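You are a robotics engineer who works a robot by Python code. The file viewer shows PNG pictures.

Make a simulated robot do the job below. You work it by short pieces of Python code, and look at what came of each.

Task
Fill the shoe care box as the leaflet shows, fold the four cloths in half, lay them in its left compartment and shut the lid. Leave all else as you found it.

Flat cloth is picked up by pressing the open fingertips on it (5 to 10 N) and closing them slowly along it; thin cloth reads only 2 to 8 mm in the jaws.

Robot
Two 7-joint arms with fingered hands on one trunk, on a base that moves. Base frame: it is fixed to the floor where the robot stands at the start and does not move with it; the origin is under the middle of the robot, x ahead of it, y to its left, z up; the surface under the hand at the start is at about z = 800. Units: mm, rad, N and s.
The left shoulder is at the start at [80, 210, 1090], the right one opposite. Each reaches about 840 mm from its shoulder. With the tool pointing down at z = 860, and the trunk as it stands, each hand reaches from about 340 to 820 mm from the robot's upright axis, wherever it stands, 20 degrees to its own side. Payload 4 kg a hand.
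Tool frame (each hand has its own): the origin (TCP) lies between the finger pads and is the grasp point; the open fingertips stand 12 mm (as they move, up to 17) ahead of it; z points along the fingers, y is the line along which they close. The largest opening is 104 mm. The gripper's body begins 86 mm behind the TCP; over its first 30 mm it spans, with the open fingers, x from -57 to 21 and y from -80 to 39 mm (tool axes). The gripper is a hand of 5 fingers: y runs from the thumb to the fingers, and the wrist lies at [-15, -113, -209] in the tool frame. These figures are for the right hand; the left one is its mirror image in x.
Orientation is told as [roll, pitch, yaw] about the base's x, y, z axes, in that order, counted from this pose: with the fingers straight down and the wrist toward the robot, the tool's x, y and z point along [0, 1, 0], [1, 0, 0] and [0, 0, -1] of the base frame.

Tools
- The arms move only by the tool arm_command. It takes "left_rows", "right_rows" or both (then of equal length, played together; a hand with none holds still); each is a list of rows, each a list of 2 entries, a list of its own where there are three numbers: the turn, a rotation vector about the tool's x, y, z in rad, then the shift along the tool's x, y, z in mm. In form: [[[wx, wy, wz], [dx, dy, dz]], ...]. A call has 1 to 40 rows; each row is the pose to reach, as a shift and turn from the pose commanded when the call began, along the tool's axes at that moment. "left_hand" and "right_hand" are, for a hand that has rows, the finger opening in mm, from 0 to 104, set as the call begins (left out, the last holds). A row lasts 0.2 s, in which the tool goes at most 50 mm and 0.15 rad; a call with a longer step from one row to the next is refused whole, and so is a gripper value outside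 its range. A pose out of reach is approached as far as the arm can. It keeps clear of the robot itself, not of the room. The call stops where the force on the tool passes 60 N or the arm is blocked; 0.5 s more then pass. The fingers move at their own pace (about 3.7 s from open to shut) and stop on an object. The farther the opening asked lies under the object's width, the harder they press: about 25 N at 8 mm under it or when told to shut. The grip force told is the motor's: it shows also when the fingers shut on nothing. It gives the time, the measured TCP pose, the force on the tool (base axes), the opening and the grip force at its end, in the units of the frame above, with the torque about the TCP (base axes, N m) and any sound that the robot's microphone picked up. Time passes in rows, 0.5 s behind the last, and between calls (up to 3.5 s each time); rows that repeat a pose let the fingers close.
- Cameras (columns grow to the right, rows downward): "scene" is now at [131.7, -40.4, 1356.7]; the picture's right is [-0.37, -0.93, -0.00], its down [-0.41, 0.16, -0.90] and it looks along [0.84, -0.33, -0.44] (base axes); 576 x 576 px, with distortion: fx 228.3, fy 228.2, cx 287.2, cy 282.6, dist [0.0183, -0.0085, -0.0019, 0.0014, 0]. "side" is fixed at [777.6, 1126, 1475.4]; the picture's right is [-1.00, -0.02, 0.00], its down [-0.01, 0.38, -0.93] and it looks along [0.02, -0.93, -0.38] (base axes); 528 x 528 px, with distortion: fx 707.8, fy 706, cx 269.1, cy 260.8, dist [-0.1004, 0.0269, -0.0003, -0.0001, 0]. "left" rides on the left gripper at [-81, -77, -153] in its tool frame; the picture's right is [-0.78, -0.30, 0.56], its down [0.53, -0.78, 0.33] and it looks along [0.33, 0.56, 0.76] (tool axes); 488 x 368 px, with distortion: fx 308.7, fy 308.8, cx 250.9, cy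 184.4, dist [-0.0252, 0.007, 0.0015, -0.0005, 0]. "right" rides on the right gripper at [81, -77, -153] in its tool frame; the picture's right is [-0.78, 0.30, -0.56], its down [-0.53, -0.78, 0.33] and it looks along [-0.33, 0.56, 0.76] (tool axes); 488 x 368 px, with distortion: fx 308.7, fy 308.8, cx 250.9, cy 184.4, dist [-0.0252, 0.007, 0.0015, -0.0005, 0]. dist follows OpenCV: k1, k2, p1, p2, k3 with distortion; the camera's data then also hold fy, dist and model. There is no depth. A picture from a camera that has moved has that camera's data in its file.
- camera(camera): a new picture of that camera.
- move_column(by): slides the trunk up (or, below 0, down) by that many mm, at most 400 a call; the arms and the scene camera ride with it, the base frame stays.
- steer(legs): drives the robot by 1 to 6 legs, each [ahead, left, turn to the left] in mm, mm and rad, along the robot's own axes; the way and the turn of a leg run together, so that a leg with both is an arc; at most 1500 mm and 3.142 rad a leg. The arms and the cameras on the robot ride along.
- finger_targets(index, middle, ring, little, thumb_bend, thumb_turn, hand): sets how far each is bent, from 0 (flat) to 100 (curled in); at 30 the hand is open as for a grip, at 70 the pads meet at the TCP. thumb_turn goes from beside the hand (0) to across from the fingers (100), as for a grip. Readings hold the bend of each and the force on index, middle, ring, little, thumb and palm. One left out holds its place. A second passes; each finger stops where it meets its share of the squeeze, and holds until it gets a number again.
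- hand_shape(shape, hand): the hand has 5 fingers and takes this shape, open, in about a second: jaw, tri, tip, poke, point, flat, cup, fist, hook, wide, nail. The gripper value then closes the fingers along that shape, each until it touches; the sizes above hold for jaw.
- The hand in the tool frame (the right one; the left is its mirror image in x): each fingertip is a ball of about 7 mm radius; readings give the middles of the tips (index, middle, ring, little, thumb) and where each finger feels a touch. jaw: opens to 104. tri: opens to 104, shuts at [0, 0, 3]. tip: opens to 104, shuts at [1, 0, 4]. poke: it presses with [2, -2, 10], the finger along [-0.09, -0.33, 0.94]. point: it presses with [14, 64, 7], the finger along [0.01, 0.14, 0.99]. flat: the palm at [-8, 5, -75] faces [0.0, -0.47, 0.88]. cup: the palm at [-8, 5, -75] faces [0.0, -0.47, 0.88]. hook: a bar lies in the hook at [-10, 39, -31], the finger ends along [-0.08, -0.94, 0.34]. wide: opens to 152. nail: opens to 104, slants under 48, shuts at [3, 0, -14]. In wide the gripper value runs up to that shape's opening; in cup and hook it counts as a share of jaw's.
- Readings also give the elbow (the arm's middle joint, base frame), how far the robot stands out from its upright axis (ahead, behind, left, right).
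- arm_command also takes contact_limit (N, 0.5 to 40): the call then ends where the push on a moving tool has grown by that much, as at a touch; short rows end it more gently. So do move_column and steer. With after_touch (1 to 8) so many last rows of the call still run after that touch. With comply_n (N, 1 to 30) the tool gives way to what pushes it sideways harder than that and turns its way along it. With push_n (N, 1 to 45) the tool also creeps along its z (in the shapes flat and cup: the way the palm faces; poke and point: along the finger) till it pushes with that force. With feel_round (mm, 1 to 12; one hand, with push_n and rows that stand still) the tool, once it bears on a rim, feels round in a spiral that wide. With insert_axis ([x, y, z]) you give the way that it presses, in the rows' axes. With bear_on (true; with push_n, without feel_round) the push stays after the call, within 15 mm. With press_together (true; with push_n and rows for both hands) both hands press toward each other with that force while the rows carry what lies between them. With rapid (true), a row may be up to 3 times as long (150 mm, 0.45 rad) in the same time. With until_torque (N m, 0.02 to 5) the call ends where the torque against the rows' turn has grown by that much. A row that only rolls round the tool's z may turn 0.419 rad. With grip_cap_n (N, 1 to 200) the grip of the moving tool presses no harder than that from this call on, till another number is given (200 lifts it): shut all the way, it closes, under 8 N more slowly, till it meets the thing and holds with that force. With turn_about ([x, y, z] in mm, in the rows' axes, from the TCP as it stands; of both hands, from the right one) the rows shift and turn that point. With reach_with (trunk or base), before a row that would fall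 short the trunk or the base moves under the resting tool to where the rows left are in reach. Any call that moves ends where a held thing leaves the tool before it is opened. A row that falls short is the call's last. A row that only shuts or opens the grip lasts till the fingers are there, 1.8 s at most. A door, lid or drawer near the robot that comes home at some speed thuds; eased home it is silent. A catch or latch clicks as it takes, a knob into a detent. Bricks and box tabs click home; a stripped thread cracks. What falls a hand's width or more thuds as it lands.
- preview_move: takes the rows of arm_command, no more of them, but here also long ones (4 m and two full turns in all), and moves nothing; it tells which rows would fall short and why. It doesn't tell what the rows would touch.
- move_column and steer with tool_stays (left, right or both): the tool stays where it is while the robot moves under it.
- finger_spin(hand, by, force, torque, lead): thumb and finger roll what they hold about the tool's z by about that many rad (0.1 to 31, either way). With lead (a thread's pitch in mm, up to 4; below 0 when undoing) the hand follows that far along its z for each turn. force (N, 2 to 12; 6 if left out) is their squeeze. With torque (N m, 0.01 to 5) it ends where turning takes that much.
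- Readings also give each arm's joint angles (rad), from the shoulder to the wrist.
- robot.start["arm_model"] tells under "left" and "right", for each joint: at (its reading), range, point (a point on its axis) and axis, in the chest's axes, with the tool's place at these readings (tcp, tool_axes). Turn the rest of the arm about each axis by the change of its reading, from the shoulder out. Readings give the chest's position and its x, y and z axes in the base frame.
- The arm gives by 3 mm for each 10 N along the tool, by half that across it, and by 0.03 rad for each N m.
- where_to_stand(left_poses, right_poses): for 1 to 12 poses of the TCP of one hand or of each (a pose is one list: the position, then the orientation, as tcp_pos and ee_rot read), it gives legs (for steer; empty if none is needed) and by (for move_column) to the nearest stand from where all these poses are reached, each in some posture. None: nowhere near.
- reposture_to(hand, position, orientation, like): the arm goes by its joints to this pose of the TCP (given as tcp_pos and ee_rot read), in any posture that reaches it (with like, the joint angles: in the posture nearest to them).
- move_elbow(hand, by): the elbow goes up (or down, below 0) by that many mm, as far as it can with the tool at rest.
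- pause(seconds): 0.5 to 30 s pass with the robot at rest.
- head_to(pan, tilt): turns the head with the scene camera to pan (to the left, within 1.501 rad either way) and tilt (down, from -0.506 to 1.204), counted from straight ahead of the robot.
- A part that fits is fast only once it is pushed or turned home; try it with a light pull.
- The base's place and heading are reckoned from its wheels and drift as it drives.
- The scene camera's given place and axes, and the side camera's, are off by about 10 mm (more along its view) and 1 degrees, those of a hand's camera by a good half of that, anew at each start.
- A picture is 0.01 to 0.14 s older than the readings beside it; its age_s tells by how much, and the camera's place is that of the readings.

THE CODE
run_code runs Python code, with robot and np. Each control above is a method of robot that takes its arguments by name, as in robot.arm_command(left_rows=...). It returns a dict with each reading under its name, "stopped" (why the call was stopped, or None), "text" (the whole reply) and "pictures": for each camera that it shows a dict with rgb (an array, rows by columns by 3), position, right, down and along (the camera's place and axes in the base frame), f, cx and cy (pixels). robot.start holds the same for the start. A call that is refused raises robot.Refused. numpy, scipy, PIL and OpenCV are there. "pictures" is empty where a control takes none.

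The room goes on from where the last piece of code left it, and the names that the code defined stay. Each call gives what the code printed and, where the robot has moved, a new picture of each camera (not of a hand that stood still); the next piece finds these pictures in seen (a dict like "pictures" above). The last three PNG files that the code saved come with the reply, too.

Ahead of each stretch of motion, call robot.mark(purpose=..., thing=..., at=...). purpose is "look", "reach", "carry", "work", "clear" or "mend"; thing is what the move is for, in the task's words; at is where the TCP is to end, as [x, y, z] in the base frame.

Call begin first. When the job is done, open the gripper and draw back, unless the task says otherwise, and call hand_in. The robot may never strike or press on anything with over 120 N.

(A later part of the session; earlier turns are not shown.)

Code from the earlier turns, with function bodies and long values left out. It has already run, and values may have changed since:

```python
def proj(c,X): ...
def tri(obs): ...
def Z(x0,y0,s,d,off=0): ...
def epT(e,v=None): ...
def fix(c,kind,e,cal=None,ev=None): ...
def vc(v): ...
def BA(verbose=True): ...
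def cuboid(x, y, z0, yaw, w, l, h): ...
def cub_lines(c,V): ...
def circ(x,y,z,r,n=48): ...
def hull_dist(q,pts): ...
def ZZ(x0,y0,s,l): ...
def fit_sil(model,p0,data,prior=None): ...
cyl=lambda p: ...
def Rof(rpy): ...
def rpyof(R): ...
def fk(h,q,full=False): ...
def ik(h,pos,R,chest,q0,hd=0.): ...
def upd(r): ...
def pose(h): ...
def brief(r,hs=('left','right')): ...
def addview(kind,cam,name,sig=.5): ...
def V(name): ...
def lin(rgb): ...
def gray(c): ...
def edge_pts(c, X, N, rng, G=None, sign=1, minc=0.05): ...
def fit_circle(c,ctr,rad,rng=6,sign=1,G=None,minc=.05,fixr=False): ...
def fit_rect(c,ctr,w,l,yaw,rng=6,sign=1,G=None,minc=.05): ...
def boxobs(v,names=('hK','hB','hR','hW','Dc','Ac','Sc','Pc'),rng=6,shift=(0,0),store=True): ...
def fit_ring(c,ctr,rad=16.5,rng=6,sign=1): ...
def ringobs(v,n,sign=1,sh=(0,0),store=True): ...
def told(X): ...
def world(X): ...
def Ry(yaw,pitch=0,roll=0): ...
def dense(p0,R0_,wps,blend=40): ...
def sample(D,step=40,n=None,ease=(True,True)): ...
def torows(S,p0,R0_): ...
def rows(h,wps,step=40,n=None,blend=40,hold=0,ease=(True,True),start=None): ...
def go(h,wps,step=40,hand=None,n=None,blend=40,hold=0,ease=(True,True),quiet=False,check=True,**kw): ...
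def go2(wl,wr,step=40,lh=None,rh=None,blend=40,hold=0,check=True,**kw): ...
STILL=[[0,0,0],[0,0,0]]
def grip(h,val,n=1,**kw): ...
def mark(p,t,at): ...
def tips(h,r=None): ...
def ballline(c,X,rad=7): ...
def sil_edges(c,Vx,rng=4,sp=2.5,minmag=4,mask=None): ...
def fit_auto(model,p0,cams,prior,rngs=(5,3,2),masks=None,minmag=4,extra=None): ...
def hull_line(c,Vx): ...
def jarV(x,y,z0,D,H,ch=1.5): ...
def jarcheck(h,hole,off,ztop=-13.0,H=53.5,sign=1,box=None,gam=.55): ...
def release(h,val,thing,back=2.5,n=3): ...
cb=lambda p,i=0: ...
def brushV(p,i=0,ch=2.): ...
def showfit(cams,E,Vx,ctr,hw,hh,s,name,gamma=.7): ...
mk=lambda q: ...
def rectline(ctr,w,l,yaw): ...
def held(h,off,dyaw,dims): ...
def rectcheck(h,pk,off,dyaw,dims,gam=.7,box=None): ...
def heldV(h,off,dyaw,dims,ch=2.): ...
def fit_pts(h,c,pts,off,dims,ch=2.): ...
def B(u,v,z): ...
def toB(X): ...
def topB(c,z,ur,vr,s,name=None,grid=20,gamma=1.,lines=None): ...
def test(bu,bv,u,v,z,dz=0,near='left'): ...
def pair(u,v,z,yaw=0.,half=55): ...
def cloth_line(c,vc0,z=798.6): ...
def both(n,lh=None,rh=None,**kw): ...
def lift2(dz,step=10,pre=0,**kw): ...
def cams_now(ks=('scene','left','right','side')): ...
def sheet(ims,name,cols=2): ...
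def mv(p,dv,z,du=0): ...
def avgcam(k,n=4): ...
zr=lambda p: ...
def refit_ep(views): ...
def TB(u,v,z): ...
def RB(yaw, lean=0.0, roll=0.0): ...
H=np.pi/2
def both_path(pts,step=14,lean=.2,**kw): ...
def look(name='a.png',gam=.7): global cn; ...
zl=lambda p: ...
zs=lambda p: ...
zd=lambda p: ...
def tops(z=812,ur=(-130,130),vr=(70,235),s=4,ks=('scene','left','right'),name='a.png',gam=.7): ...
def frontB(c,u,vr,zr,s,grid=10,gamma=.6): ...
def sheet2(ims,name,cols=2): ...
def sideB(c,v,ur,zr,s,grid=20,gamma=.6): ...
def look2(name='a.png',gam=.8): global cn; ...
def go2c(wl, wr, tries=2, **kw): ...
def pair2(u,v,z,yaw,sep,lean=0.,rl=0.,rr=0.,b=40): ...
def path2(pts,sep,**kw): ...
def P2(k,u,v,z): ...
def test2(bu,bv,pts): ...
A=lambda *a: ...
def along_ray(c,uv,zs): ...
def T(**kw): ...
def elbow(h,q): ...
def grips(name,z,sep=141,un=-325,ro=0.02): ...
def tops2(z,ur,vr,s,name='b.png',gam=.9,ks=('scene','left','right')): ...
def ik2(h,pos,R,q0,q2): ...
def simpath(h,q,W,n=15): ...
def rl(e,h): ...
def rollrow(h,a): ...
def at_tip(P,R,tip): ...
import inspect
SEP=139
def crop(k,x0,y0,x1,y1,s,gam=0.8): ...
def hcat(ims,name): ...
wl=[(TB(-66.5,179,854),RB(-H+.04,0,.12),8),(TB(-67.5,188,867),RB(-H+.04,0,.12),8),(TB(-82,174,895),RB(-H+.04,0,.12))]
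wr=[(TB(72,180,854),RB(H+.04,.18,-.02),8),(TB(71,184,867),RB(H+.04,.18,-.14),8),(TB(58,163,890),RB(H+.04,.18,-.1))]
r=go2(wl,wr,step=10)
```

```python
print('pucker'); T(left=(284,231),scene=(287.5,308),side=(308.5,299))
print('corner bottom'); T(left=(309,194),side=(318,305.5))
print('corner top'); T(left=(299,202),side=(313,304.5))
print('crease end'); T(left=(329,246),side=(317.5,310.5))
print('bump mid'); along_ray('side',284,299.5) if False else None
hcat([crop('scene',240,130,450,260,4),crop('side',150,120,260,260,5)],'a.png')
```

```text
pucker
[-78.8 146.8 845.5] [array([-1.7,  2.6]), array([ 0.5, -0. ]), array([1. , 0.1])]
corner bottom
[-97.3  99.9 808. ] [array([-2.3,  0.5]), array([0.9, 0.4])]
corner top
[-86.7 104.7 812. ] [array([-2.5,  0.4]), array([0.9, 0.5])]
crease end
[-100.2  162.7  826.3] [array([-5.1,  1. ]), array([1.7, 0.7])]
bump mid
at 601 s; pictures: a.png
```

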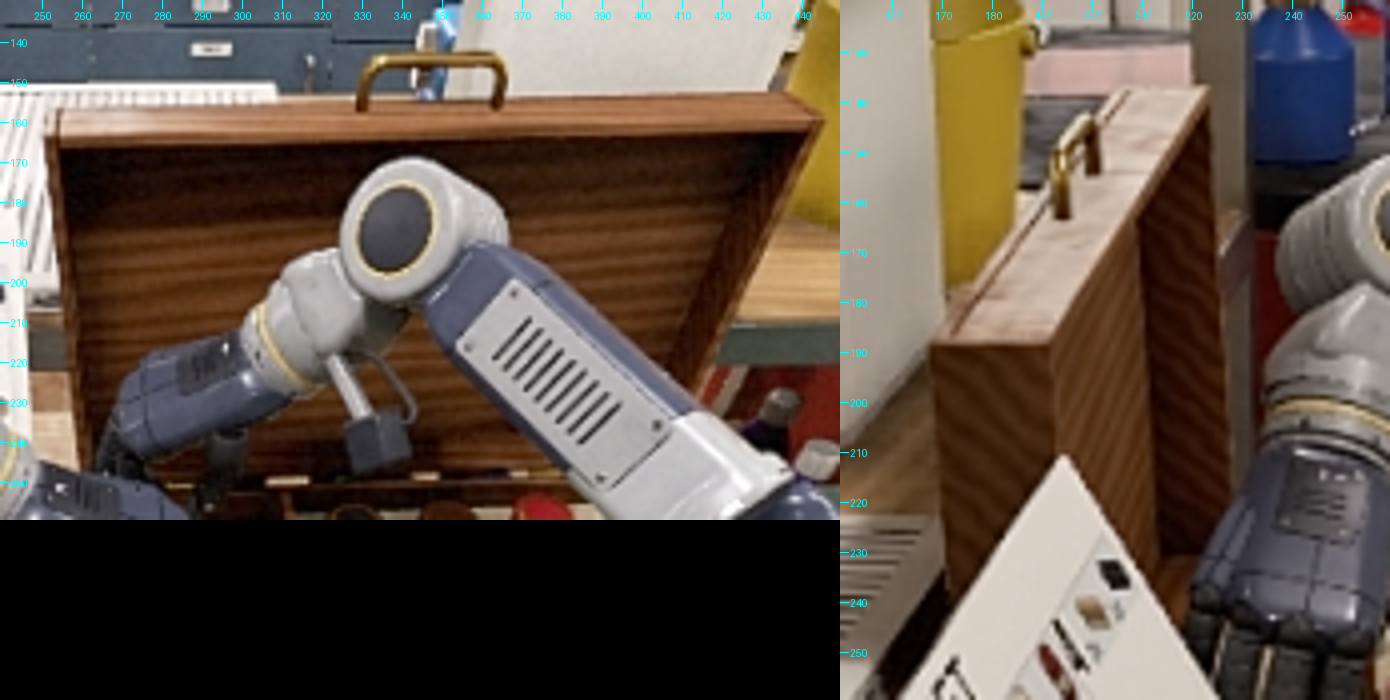

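```python
print('feet'); fl=T(scene=(330,156.5),side=(194,163)); fr=T(scene=(364.5,156),side=(200,154))
print('bar'); bl=T(scene=(332,146),side=(193.7,151)); br=T(scene=(364,144.8),side=(199.7,143.5))
print('lid corners'); 
c1=T(scene=(251,164),side=(192,188.5)); c2=T(scene=(253,157),side=(167.7,188.5)); c3=T(scene=(445,159.5),side=(223.3,137)); c4=T(scene=(435,153),side=(204.5,137))
hcat([crop('scene',240,230,460,340,5),crop('side',200,215,345,345,5)],'a.png')
```

```text
feet
[ 175.5   45.4 1101.2] [array([ 0. , -0.1]), array([0. , 0.1])]
[ 179.3  -37.2 1100.5] [array([ 0.1, -0.2]), array([0.1, 0.2])]
bar
[ 175.1   43.9 1125.1] [array([ 0.2, -1. ]), array([0.2, 0.9])]
[ 177.4  -29.3 1125.4] [array([ 0.2, -0.5]), array([0.1, 0.5])]
lid corners
[ 140.6  228.7 1099.4] [array([ 0. , -0.4]), array([0.2, 0.4])]
[ 187.   228.3 1097.6] [array([ 0. , -0.5]), array([0.2, 0.5])]
[ 157.9 -218.8 1099.4] [array([ 0.3, -0.5]), array([0.1, 0.4])]
[ 204.2 -216.9 1098.1] [array([ 0.4, -0.9]), array([0.2, 0.7])]
at 601 s; pictures: a.png
```

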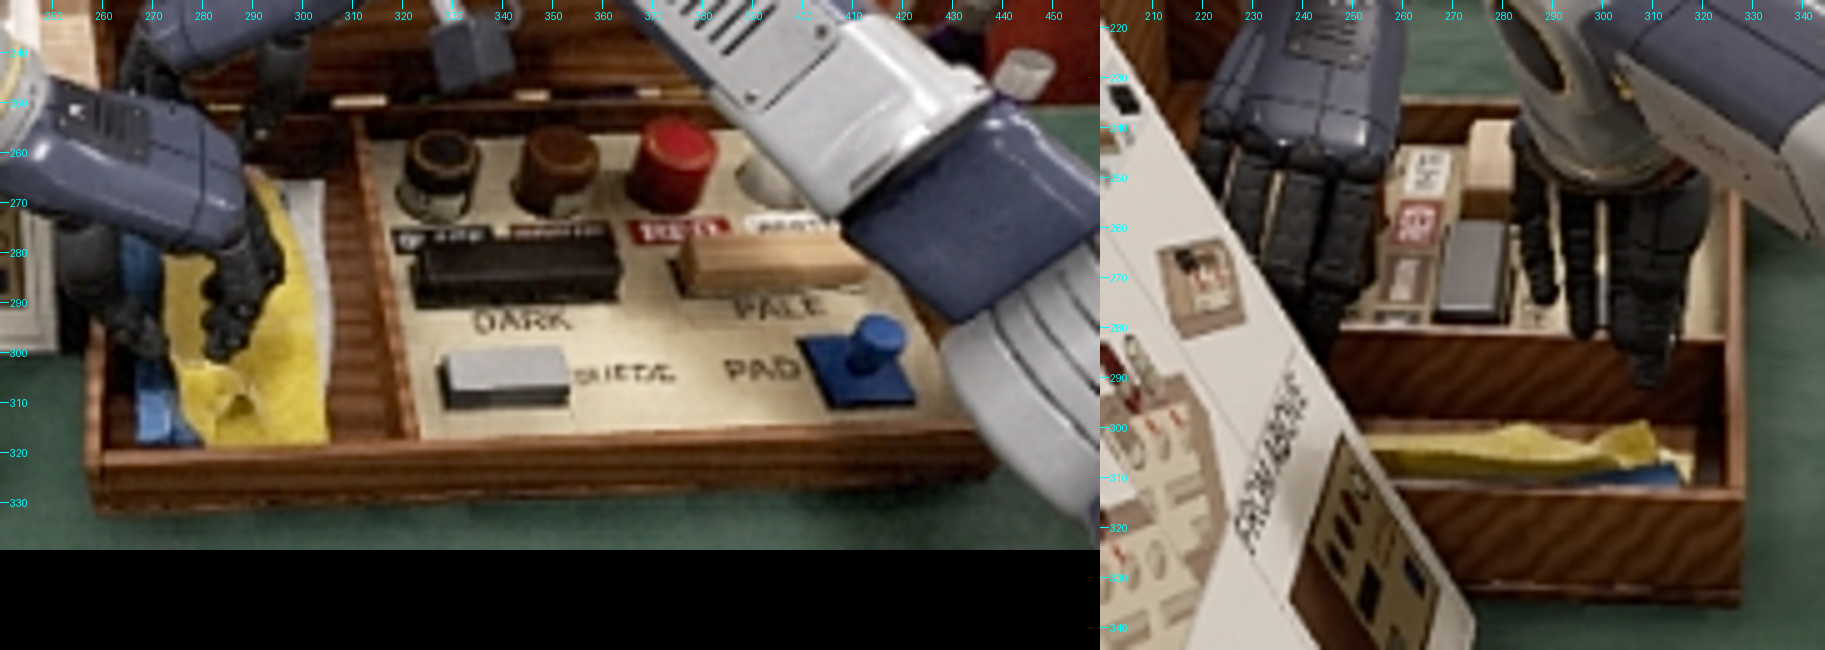

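```python
print('box front-left top'); T(scene=(257,319.5),side=(328,313))
print('canister'); T(scene=(366,88),side=(168,104))
import dis
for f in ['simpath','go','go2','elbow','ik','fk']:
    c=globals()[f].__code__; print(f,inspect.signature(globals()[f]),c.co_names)
print(robot.start['arm_model']['left'].keys() if isinstance(robot.start['arm_model']['left'],dict) else '')
print(robot.start['arm_model']['left'])
```

```text
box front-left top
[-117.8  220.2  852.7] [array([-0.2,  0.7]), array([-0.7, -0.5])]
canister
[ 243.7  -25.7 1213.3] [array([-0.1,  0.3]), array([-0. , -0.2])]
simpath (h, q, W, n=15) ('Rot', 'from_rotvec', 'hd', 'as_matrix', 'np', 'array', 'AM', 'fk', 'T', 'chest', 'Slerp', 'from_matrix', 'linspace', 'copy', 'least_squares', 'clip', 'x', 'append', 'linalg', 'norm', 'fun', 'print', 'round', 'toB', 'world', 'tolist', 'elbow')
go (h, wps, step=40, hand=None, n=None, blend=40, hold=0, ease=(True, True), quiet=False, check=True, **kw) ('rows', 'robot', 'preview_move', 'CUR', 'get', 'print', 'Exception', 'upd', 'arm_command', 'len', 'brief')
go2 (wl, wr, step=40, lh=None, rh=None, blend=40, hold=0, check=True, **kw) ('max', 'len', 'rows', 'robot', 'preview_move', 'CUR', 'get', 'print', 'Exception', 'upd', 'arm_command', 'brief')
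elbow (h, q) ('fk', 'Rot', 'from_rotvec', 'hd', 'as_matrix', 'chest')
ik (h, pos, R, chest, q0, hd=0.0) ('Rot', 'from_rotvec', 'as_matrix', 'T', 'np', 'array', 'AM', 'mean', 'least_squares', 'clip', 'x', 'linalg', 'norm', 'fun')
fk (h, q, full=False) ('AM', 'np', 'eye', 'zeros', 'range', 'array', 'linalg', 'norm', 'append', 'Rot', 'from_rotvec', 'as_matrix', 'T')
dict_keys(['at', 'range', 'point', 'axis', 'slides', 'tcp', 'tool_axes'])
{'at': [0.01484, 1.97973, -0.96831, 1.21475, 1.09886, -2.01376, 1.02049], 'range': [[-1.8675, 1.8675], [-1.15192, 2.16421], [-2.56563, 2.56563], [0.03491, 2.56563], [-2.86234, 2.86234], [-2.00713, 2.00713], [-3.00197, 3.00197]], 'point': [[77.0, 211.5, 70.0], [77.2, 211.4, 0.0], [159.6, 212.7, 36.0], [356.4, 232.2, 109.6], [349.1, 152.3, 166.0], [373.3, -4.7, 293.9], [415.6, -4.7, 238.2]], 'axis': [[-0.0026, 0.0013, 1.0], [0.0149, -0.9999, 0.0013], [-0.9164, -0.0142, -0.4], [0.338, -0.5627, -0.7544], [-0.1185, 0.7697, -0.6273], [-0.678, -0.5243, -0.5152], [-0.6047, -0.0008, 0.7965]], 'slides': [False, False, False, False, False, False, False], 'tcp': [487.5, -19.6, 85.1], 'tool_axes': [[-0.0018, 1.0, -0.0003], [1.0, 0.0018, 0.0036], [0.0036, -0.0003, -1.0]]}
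at 601 s; pictures: none, as the robot has not moved
```

```python
chest=np.array(r['chest position']); hd=r['robot x, y, heading'][2]
PS=0.0386; HC=np.array([140.7,5,849.]); RHO=278.3; A0=np.radians(7.35)
ff_=np.array([np.cos(PS),np.sin(PS),0]); aa_=np.array([-np.sin(PS),np.cos(PS),0]); zz_=np.array([0,0,1.])
def bar(th,off=0,dr=0):
    a=A0-np.radians(th)
    return HC+ff_*(RHO+dr)*np.sin(a)+zz_*(RHO+dr)*np.cos(a)+aa_*off
def arcW(off,l0,l1,ths,yaw=PS):
    return [(TB(*bar(t,off)),RB(yaw,l0+(l1-l0)*t/92,0)) for t in ths]
qL=np.array(r['left_joint angles']); qR=np.array(r['right_joint angles'])
print('LEFT')
W=[(TB(-60,150,960),RB(-H+.3,0.1,.05)),(TB(30,60,1120),RB(-.5,.5,0)),(TB(142,-3,1174),RB(PS,.61,0))]+arcW(-8,.61,.96,[0,23,46,69,92])
simpath('left',qL,W)
print('RIGHT')
W=[(TB(10,110,960),RB(H-.2,0.2,0)),(TB(30,50,1120),RB(.6,.5,0)),(TB(142,15,1174),RB(PS,.61,0))]+arcW(10,.61,.96,[0,23,46,69,92])
simpath('right',qR,W)
```

```text
LEFT
[-60. 150. 960.] [0.6, 1.77, -1.51, 1.67, 1.85, -0.88, -0.22] 0.0 [-219.  549. 1153.]
[  30.   60. 1120.] [0.15, 2.11, -1.56, 1.46, 1.1, -1.12, 0.98] 0.0 [-202.  424. 1249.]
[ 142.   -3. 1174.] [-0.42, 1.99, -1.77, 0.63, 0.85, -1.2, 1.2] 0.0 [-198.  274. 1220.]
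[ 177.   -2. 1125.] [-0.43, 1.88, -1.8, 0.54, 0.81, -1.09, 1.23] 0.0 [-189.  265. 1191.]
[  66.   -6. 1117.] [-0.31, 2.0, -1.82, 1.14, 0.72, -1.42, 1.59] 0.0 [-190.  303. 1223.]
[ -33.  -10. 1066.] [-0.38, 1.97, -1.89, 1.47, 0.63, -1.73, 1.88] 0.0 [-193.  282. 1216.]
[-104.  -12.  981.] [-0.59, 1.83, -2.1, 1.58, 0.59, -1.96, 2.18] 0.0 [-206.  222. 1180.]
[-136.  -14.  875.] [-0.88, 1.66, -2.49, 1.43, 0.77, -1.96, 2.56] 0.0 [-258.  145. 1137.]
RIGHT
[ 10. 110. 960.] [0.5, 1.38, -1.08, 1.43, 1.51, -1.34, -0.61] 0.0 [-212. -211. 1030.]
[  30.   50. 1120.] [0.67, 1.58, -0.92, 1.74, 1.07, -1.3, 0.27] 0.0 [-236. -253. 1087.]
[ 142.   15. 1174.] [0.49, 1.65, -0.96, 1.4, 0.66, -1.26, 0.71] 0.0 [-204. -210. 1107.]
[ 176.   16. 1125.] [0.47, 1.55, -1.03, 1.34, 0.58, -1.13, 0.72] 0.0 [-200. -204. 1080.]
[  65.   12. 1117.] [0.67, 1.45, -1.03, 1.87, 0.47, -1.34, 0.89] 0.0 [-239. -250. 1048.]
[ -33.    8. 1066.] [0.84, 1.25, -1.19, 2.31, 0.23, -1.47, 1.03] 0.0 [-287. -276.  995.]
[-104.    6.  981.] [1.18, 1.0, -1.96, 2.52, -0.52, -1.35, 1.26] 4.0 [-382. -295.  938.]
[-137.    4.  875.] [1.1, 1.07, -2.52, 2.31, -1.0, -1.58, 1.74] 19.1 [-348. -299.  966.]
at 601 s; pictures: none, as the robot has not moved
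```

```python
print('LEFT alt')
W=[(TB(-60,150,960),RB(-H+.3,0.1,.05)),(TB(30,60,1120),RB(-.5,.5,0)),(TB(142,-3,1174),RB(PS,.65,0))]+arcW(-8,.65,.8,[0,23,46,69,92])
simpath('left',qL,W)
mark('work','yellow cloth',TB(-80,152,834))
RL=RB(-H+.04,0,.12)
wl=[(TB(-77,128,866),RL,10),(TB(-77,128,857),RL,5),(TB(-80,152,834),RL)]
wr=[(TB(52,100,945),RB(H+.04,.18,0),40),(TB(30,-50,975),RB(H,.18,0),70),(TB(-220,-280,950),RB(H-.5,.1,0))]
r=go2(wl,wr,step=38,lh=0,rh=60)
cn=cams_now()
look('a.png')
```

```text
LEFT alt
[-60. 150. 960.] [0.6, 1.77, -1.51, 1.67, 1.85, -0.88, -0.22] 0.0 [-219.  549. 1153.]
[  30.   60. 1120.] [0.15, 2.11, -1.56, 1.46, 1.1, -1.12, 0.98] 0.0 [-202.  424. 1249.]
[ 142.   -3. 1174.] [-0.4, 1.99, -1.78, 0.68, 0.81, -1.2, 1.26] 0.0 [-196.  278. 1220.]
[ 177.   -2. 1125.] [-0.41, 1.88, -1.82, 0.59, 0.76, -1.09, 1.29] 0.0 [-187.  270. 1191.]
[  66.   -6. 1117.] [-0.31, 1.99, -1.81, 1.13, 0.72, -1.42, 1.58] 0.0 [-189.  303. 1222.]
[ -33.  -10. 1066.] [-0.37, 1.97, -1.85, 1.46, 0.68, -1.71, 1.84] 0.0 [-192.  286. 1217.]
[-104.  -12.  981.] [-0.52, 1.8, -1.96, 1.58, 0.6, -1.93, 2.09] 0.0 [-194.  239. 1171.]
[-136.  -14.  875.] [-0.71, 1.62, -2.22, 1.49, 0.62, -1.96, 2.38] 0.0 [-218.  185. 1121.]
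rows 18
t 605.8 stopped None base [276.9, -165.4, -0.099] chest [276.4, -165.6, 1093.4]
  left [728.5, -209.3, 834.2] [-0.003, -0.119, -1.607] F [-1.2, -1.7, 0.7] T [0.17, -0.24, -0.09] open 0.0 grip 20.2 jaw ff [0.0, 0.1, 0.0, 0.1, 0.1, 0.0]
    tips [[-4.7, 2.0, 2.3], [11.8, 1.2, 3.6], [27.1, 0.2, -0.3], [42.8, 2.1, -11.4], [1.6, 8.4, -2.5]] q [0.607, 1.401, -1.634, 1.576, 1.881, -0.88, -0.726] elb [621.0, 201.0, 1044.0]
  right [551.7, -628.2, 948.3] [-0.084, -0.047, 0.99] F [-1.4, 0.0, 2.3] T [-0.08, -0.08, 0.02] open 60.8 grip 0.0 jaw ff [0.0, 0.0, 0.0, 0.1, 0.1, 0.0]
    tips [[5.9, 37.2, 3.4], [-11.0, 36.8, 3.9], [-28.0, 37.4, 0.4], [-44.0, 39.5, -12.6], [0.3, -37.8, 3.1]] q [1.714, 1.194, -0.923, 1.634, 1.866, -1.894, -1.112] elb [256.0, -644.0, 972.0]
  > left joints allow a turn about the tool's z of: [2.443, -0.349]
  > right joints allow a turn about the tool's z of: [2.967, -1.222]
at 606 s; pictures: scene, right, left, side, a.png
```

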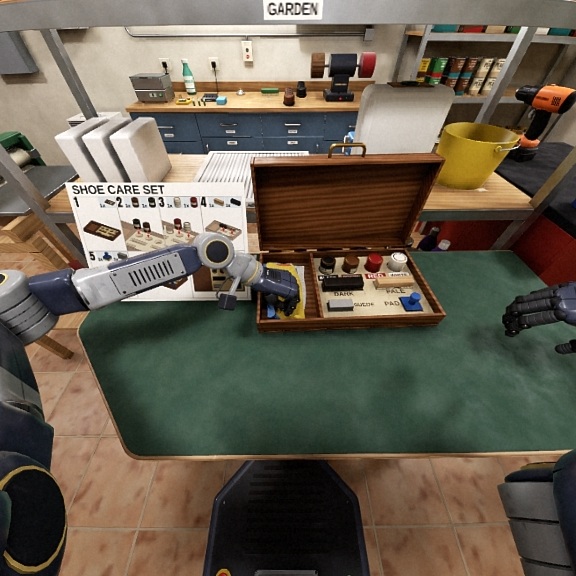

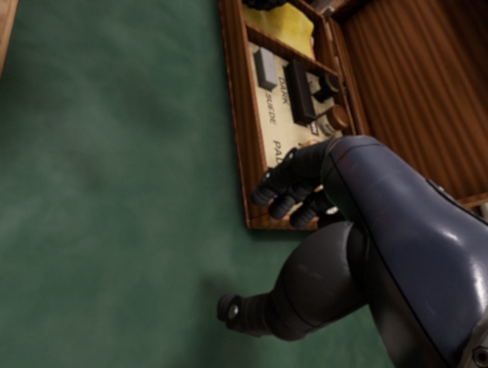

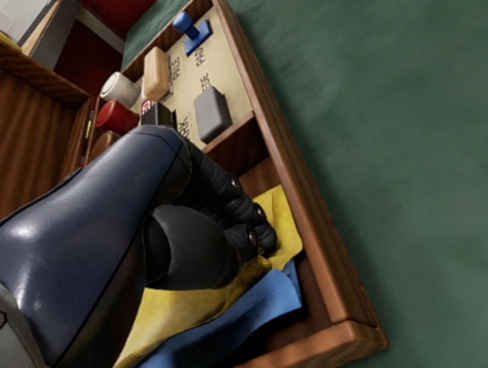

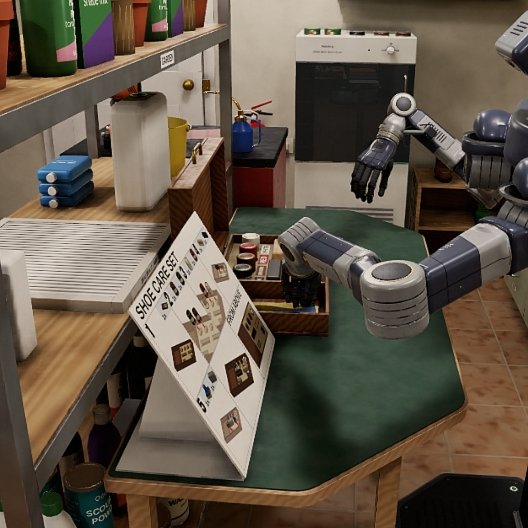

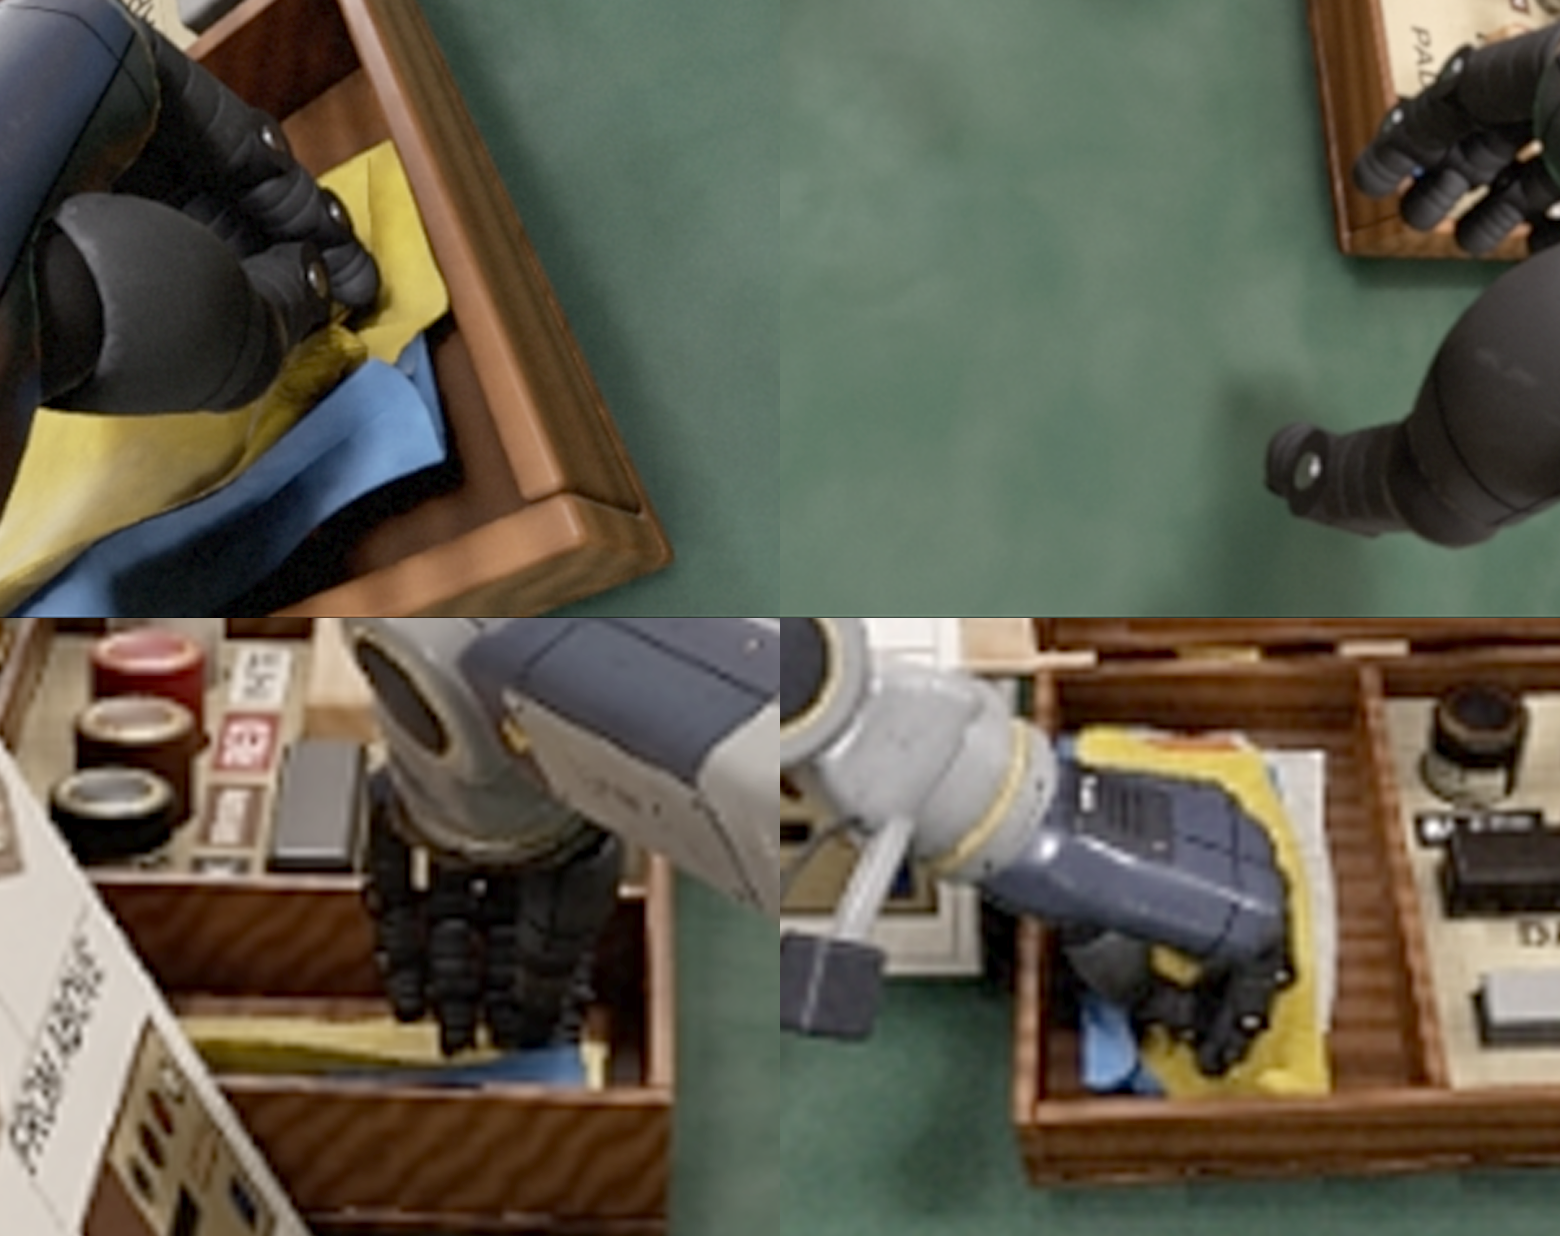

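```python
mark('reach','lid',TB(-72,148,930))
r=go('left',[(TB(-80,152,870),RL,20),(TB(-72,146,930),RB(-H+.15,.04,.1))],step=22,quiet=True)
print(rl(r,'left'),r['stopped'])
cn=cams_now()
look('a.png')
```

```text
l z930.1 rot[0.023, -0.101] F[-0.4, -0.2, -1.7] Tx-0.28 op0.6 tipz[926.9, 928.1, 931.3, 935.2] y0.3,4.2 ff[0.1, 0.0, 0.0] None
at 608 s; pictures: scene, left, side, a.png
```

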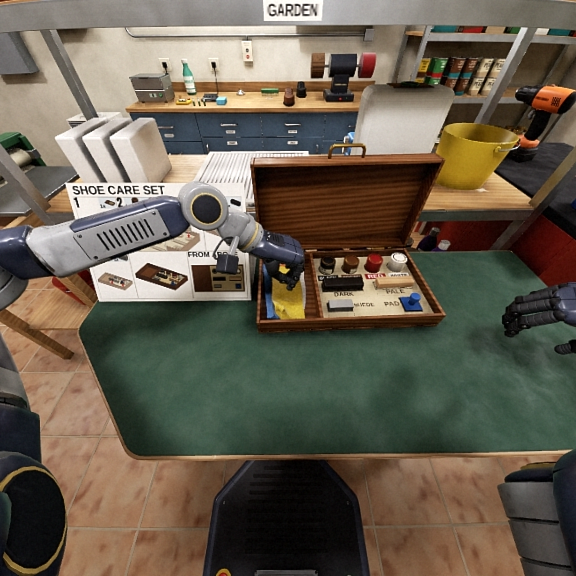

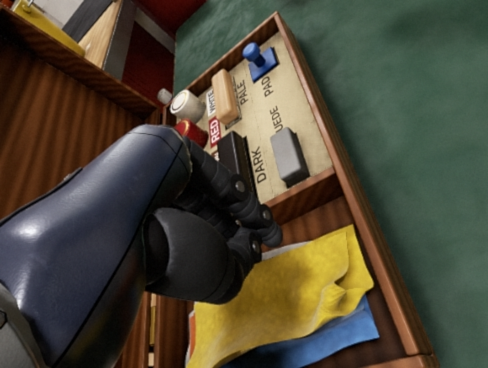

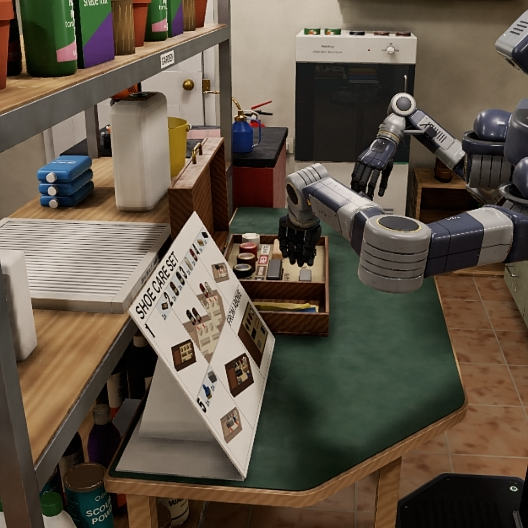

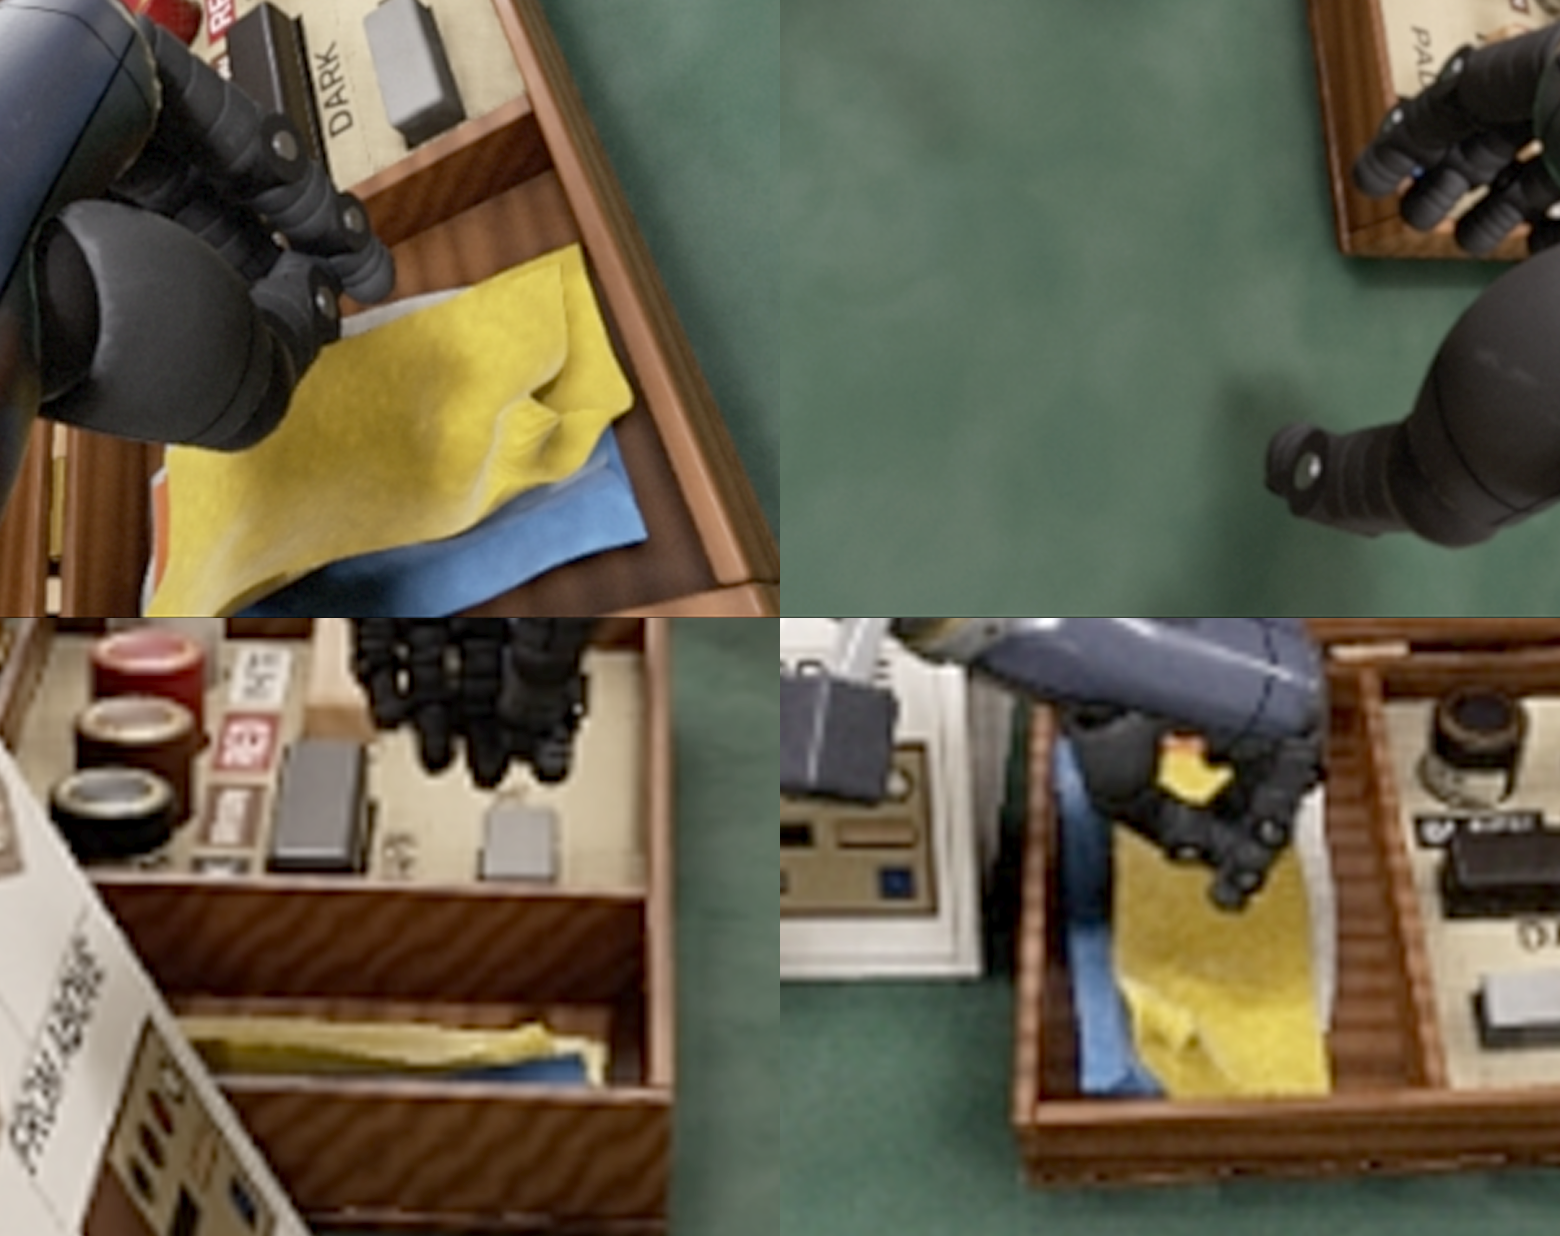

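```python
L0=.65
Rg=RB(PS,L0,0)
G=bar(0,-8); zt=np.array([np.sin(L0)*np.cos(PS),np.sin(L0)*np.sin(PS),-np.cos(L0)])
pre=G-45*zt
print(G,pre)
mark('reach','lid',TB(*G))
r=go('left',[(TB(10,70,1115),RB(-.55,.5,0),80),(TB(*pre),Rg)],step=40,hand=24)
cn=cams_now()
hcat([crop('scene',290,100,400,190,5),crop('side',160,90,270,180,5),crop('left',180,130,400,330,3)],'a.png')
for k in ['scene','side','left']:
    print(k,[np.round(proj(cn[k],B(*bar(0,o)) if False else world(TB(*bar(0,o)))),1).tolist() for o in (-30,0,30)])
```

```text
[ 176.6   -1.6 1125. ] [ 149.4   -2.7 1160.8]
rows 16
t 611.4 stopped None base [276.9, -165.4, -0.097] chest [276.5, -166.7, 1093.1]
  left [944.1, -382.4, 1160.9] [-0.033, -0.653, -0.037] F [-0.2, 0.5, 0.4] T [-0.21, -0.04, -0.11] open 23.8 grip 0.1 jaw ff [0.1, 0.0, 0.0, 0.0, 0.0, 0.1]
    tips [[-6.2, 19.2, 4.1], [11.9, 19.1, 3.5], [28.2, 19.0, -0.3], [42.9, 22.4, -12.3], [0.2, -20.1, 3.2]] q [-0.372, 1.88, -1.518, 0.705, 0.56, -1.241, 1.208] elb [638.0, -72.0, 1183.0]
  > left joints allow a turn about the tool's z of: [1.396, -0.175]
scene [[360.4, 144.2], [347.4, 144.5], [334.4, 144.8]]
side [[199.3, 144.7], [197.0, 147.9], [194.7, 151.1]]
left [[317.1, 241.3], [281.4, 260.4], [248.7, 277.8]]
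at 611 s; pictures: scene, left, side, a.png
```

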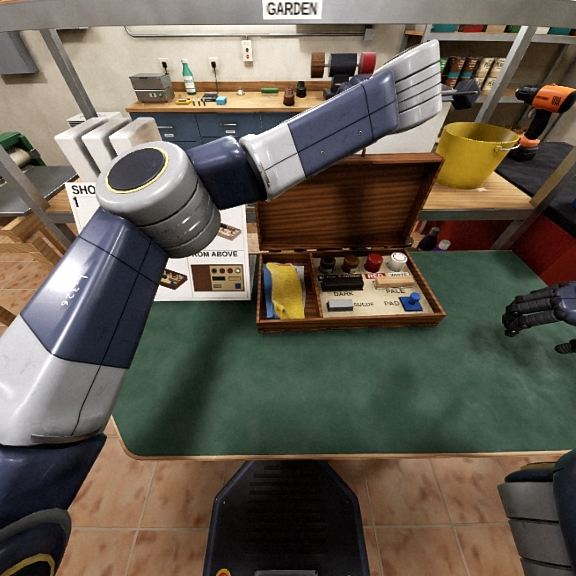

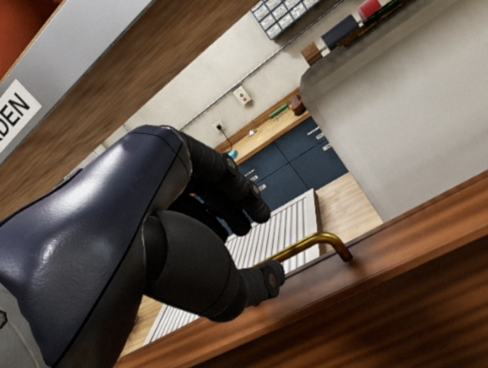

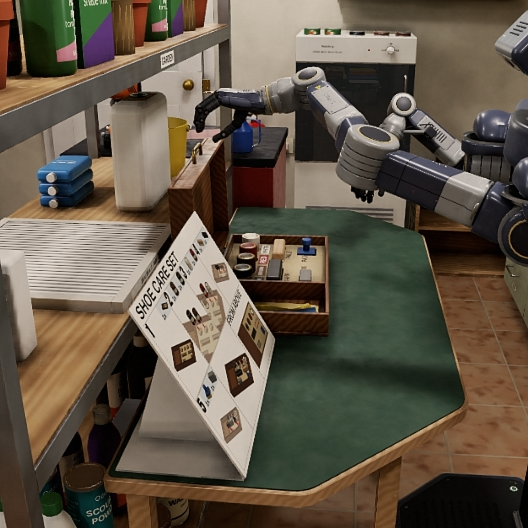

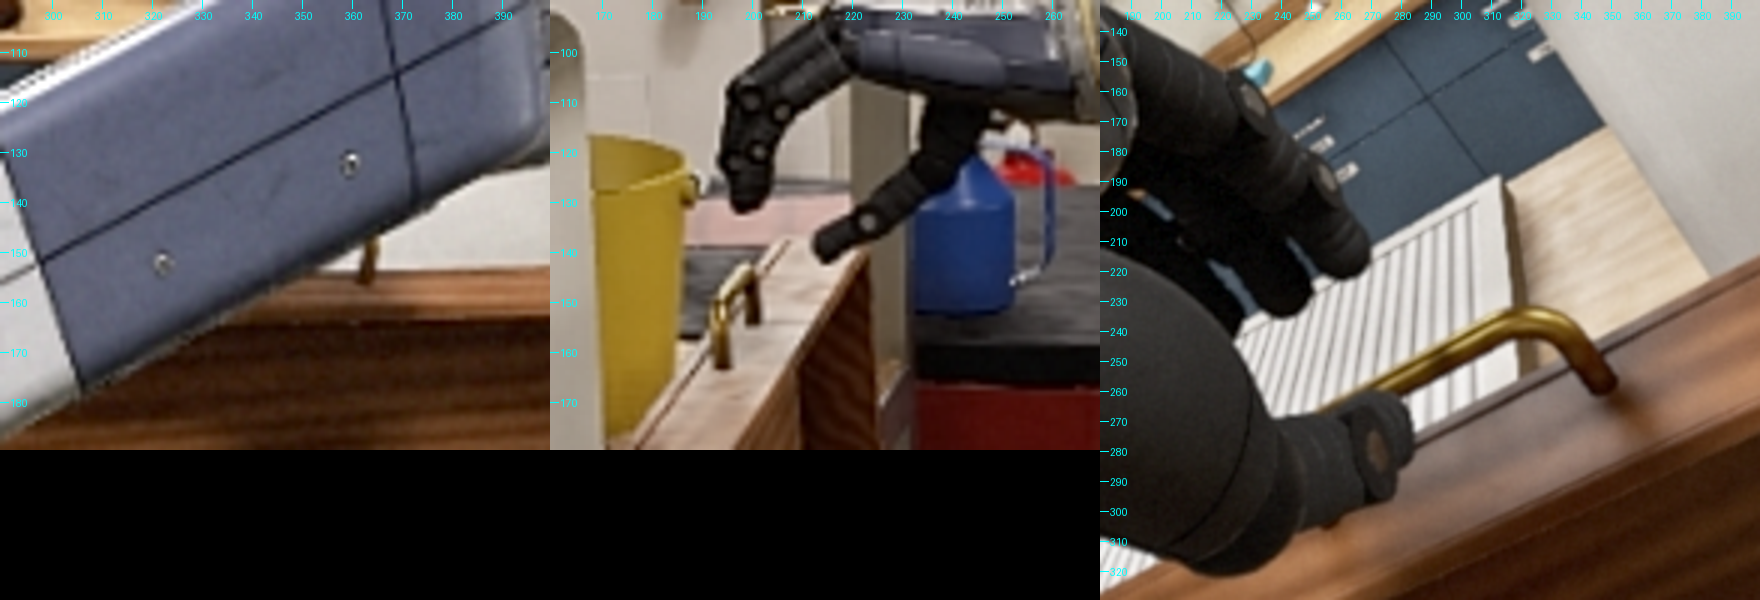

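```python
T(left=(347,256),side=(200,153.5)); T(left=(347,256),scene=(363,155.5))
P,R=pose('left')
for t in r['left_fingertips']:
    X=world(P+R@np.array(t)); print(t,np.round(proj(cn['side'],X),1),np.round(proj(cn['left'],X),1))
# bar from left cam line and side point
from scipy.optimize import least_squares
def res(p):
    pts=[world(TB(*(bar(0,o)+ff_*p[0]+zz_*p[1]))) for o in (-30,30)]
    out=[]
    for k,obs in (('left',[(281,255.3),(308,240)]),('side',[(196.6,146.8)])):
        a,b=[np.array(proj(cn[k],X)) for X in pts]; n=np.array([-(b-a)[1],(b-a)[0]]); n/=np.linalg.norm(n)
        out+=[(np.array(o)-a)@n for o in obs]
    return out
s=least_squares(res,[0,0]); print(s.x,s.fun)
hcat([crop('side',180,105,240,170,12),crop('left',230,200,370,300,7)],'a.png')
```

```text
[ 178.6  -34.  1102.8] [array([-0.1, -0.2]), array([0., 0.])]
[ 177.6  -34.8 1102.1] [array([1.6, 1. ]), array([-0.2, -0.5])]
[-6.2, 19.2, 4.1] [201.9 126.1] [258.6 213.3]
[11.9, 19.1, 3.5] [200.7 127.9] [236.7 227. ]
[28.2, 19.0, -0.3] [200.4 128.3] [214.8 237.7]
[42.9, 22.4, -12.3] [201.2 124.4] [185.5 240.1]
[0.2, -20.1, 3.2] [216.5 137.7] [269.8 275.3]
[-0.9  4.6] [-0.3  0.3 -0. ]
at 611 s; pictures: a.png
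```

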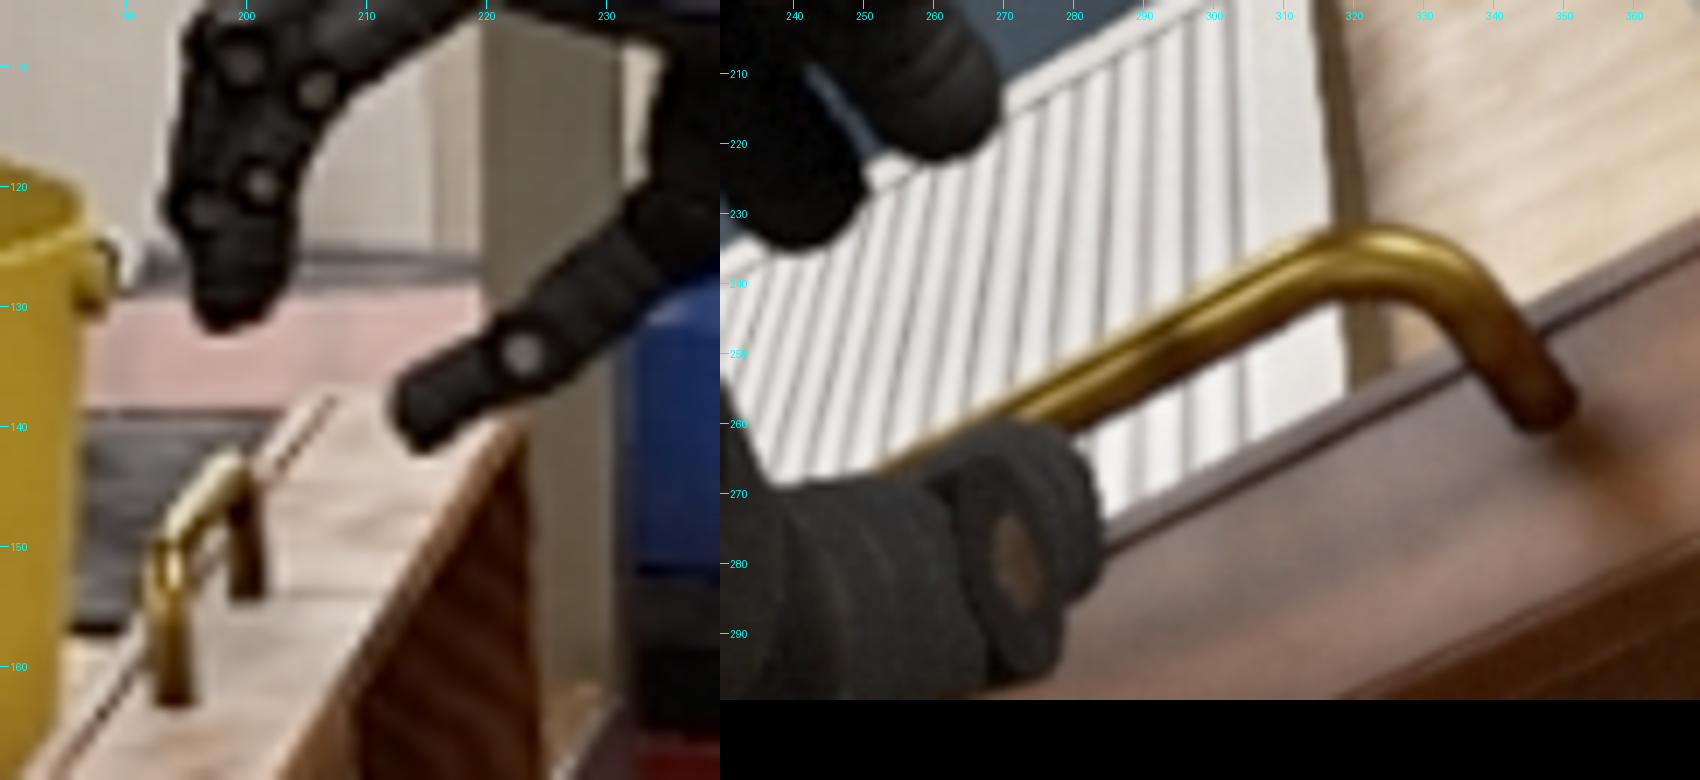

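```python
HC=np.array([139.,5,850.5]); RHO=281.6; A0=np.radians(7.15)
G=bar(0,-8); print(G)
mark('reach','lid',TB(*G))
r=go('left',[(TB(*(G-20*zt)),Rg,10),(TB(*G),Rg)],step=12,quiet=True); print(r['stopped'],r['left_wrist_force'],r['left_finger forces'],toB(pose('left')[0]))
r=robot.arm_command(left_rows=[STILL]*5,left_hand=0,grip_cap_n=18); upd(r)
print(r['stopped'],r['left_opening'],r['left_grasp_force'],r['left_wrist_force'],r['left_finger forces'],r['left_fingertips'],toB(pose('left')[0]))
cn=cams_now()
hcat([crop('side',170,115,230,180,12),crop('left',200,170,370,300,6)],'a.png')
```

```text
[ 174.3   -1.6 1129.9]
None [0.5, -1.5, 1.0] [0.0, 0.1, 0.1, 0.0, 0.1, 0.1] [ 173.4   -3.1 1131. ]
None 1.6 18.6 [0.8, -0.6, 1.6] [8.8, 5.6, 3.6, 0.0, 17.6, 0.0] [[-5.6, 8.0, 4.2], [11.8, 8.3, 5.1], [28.5, 9.2, 1.2], [42.9, 4.6, -12.4], [0.0, -8.5, 3.3]] [ 173.3   -3.  1130.8]
at 616 s; pictures: scene, left, side, a.png
```

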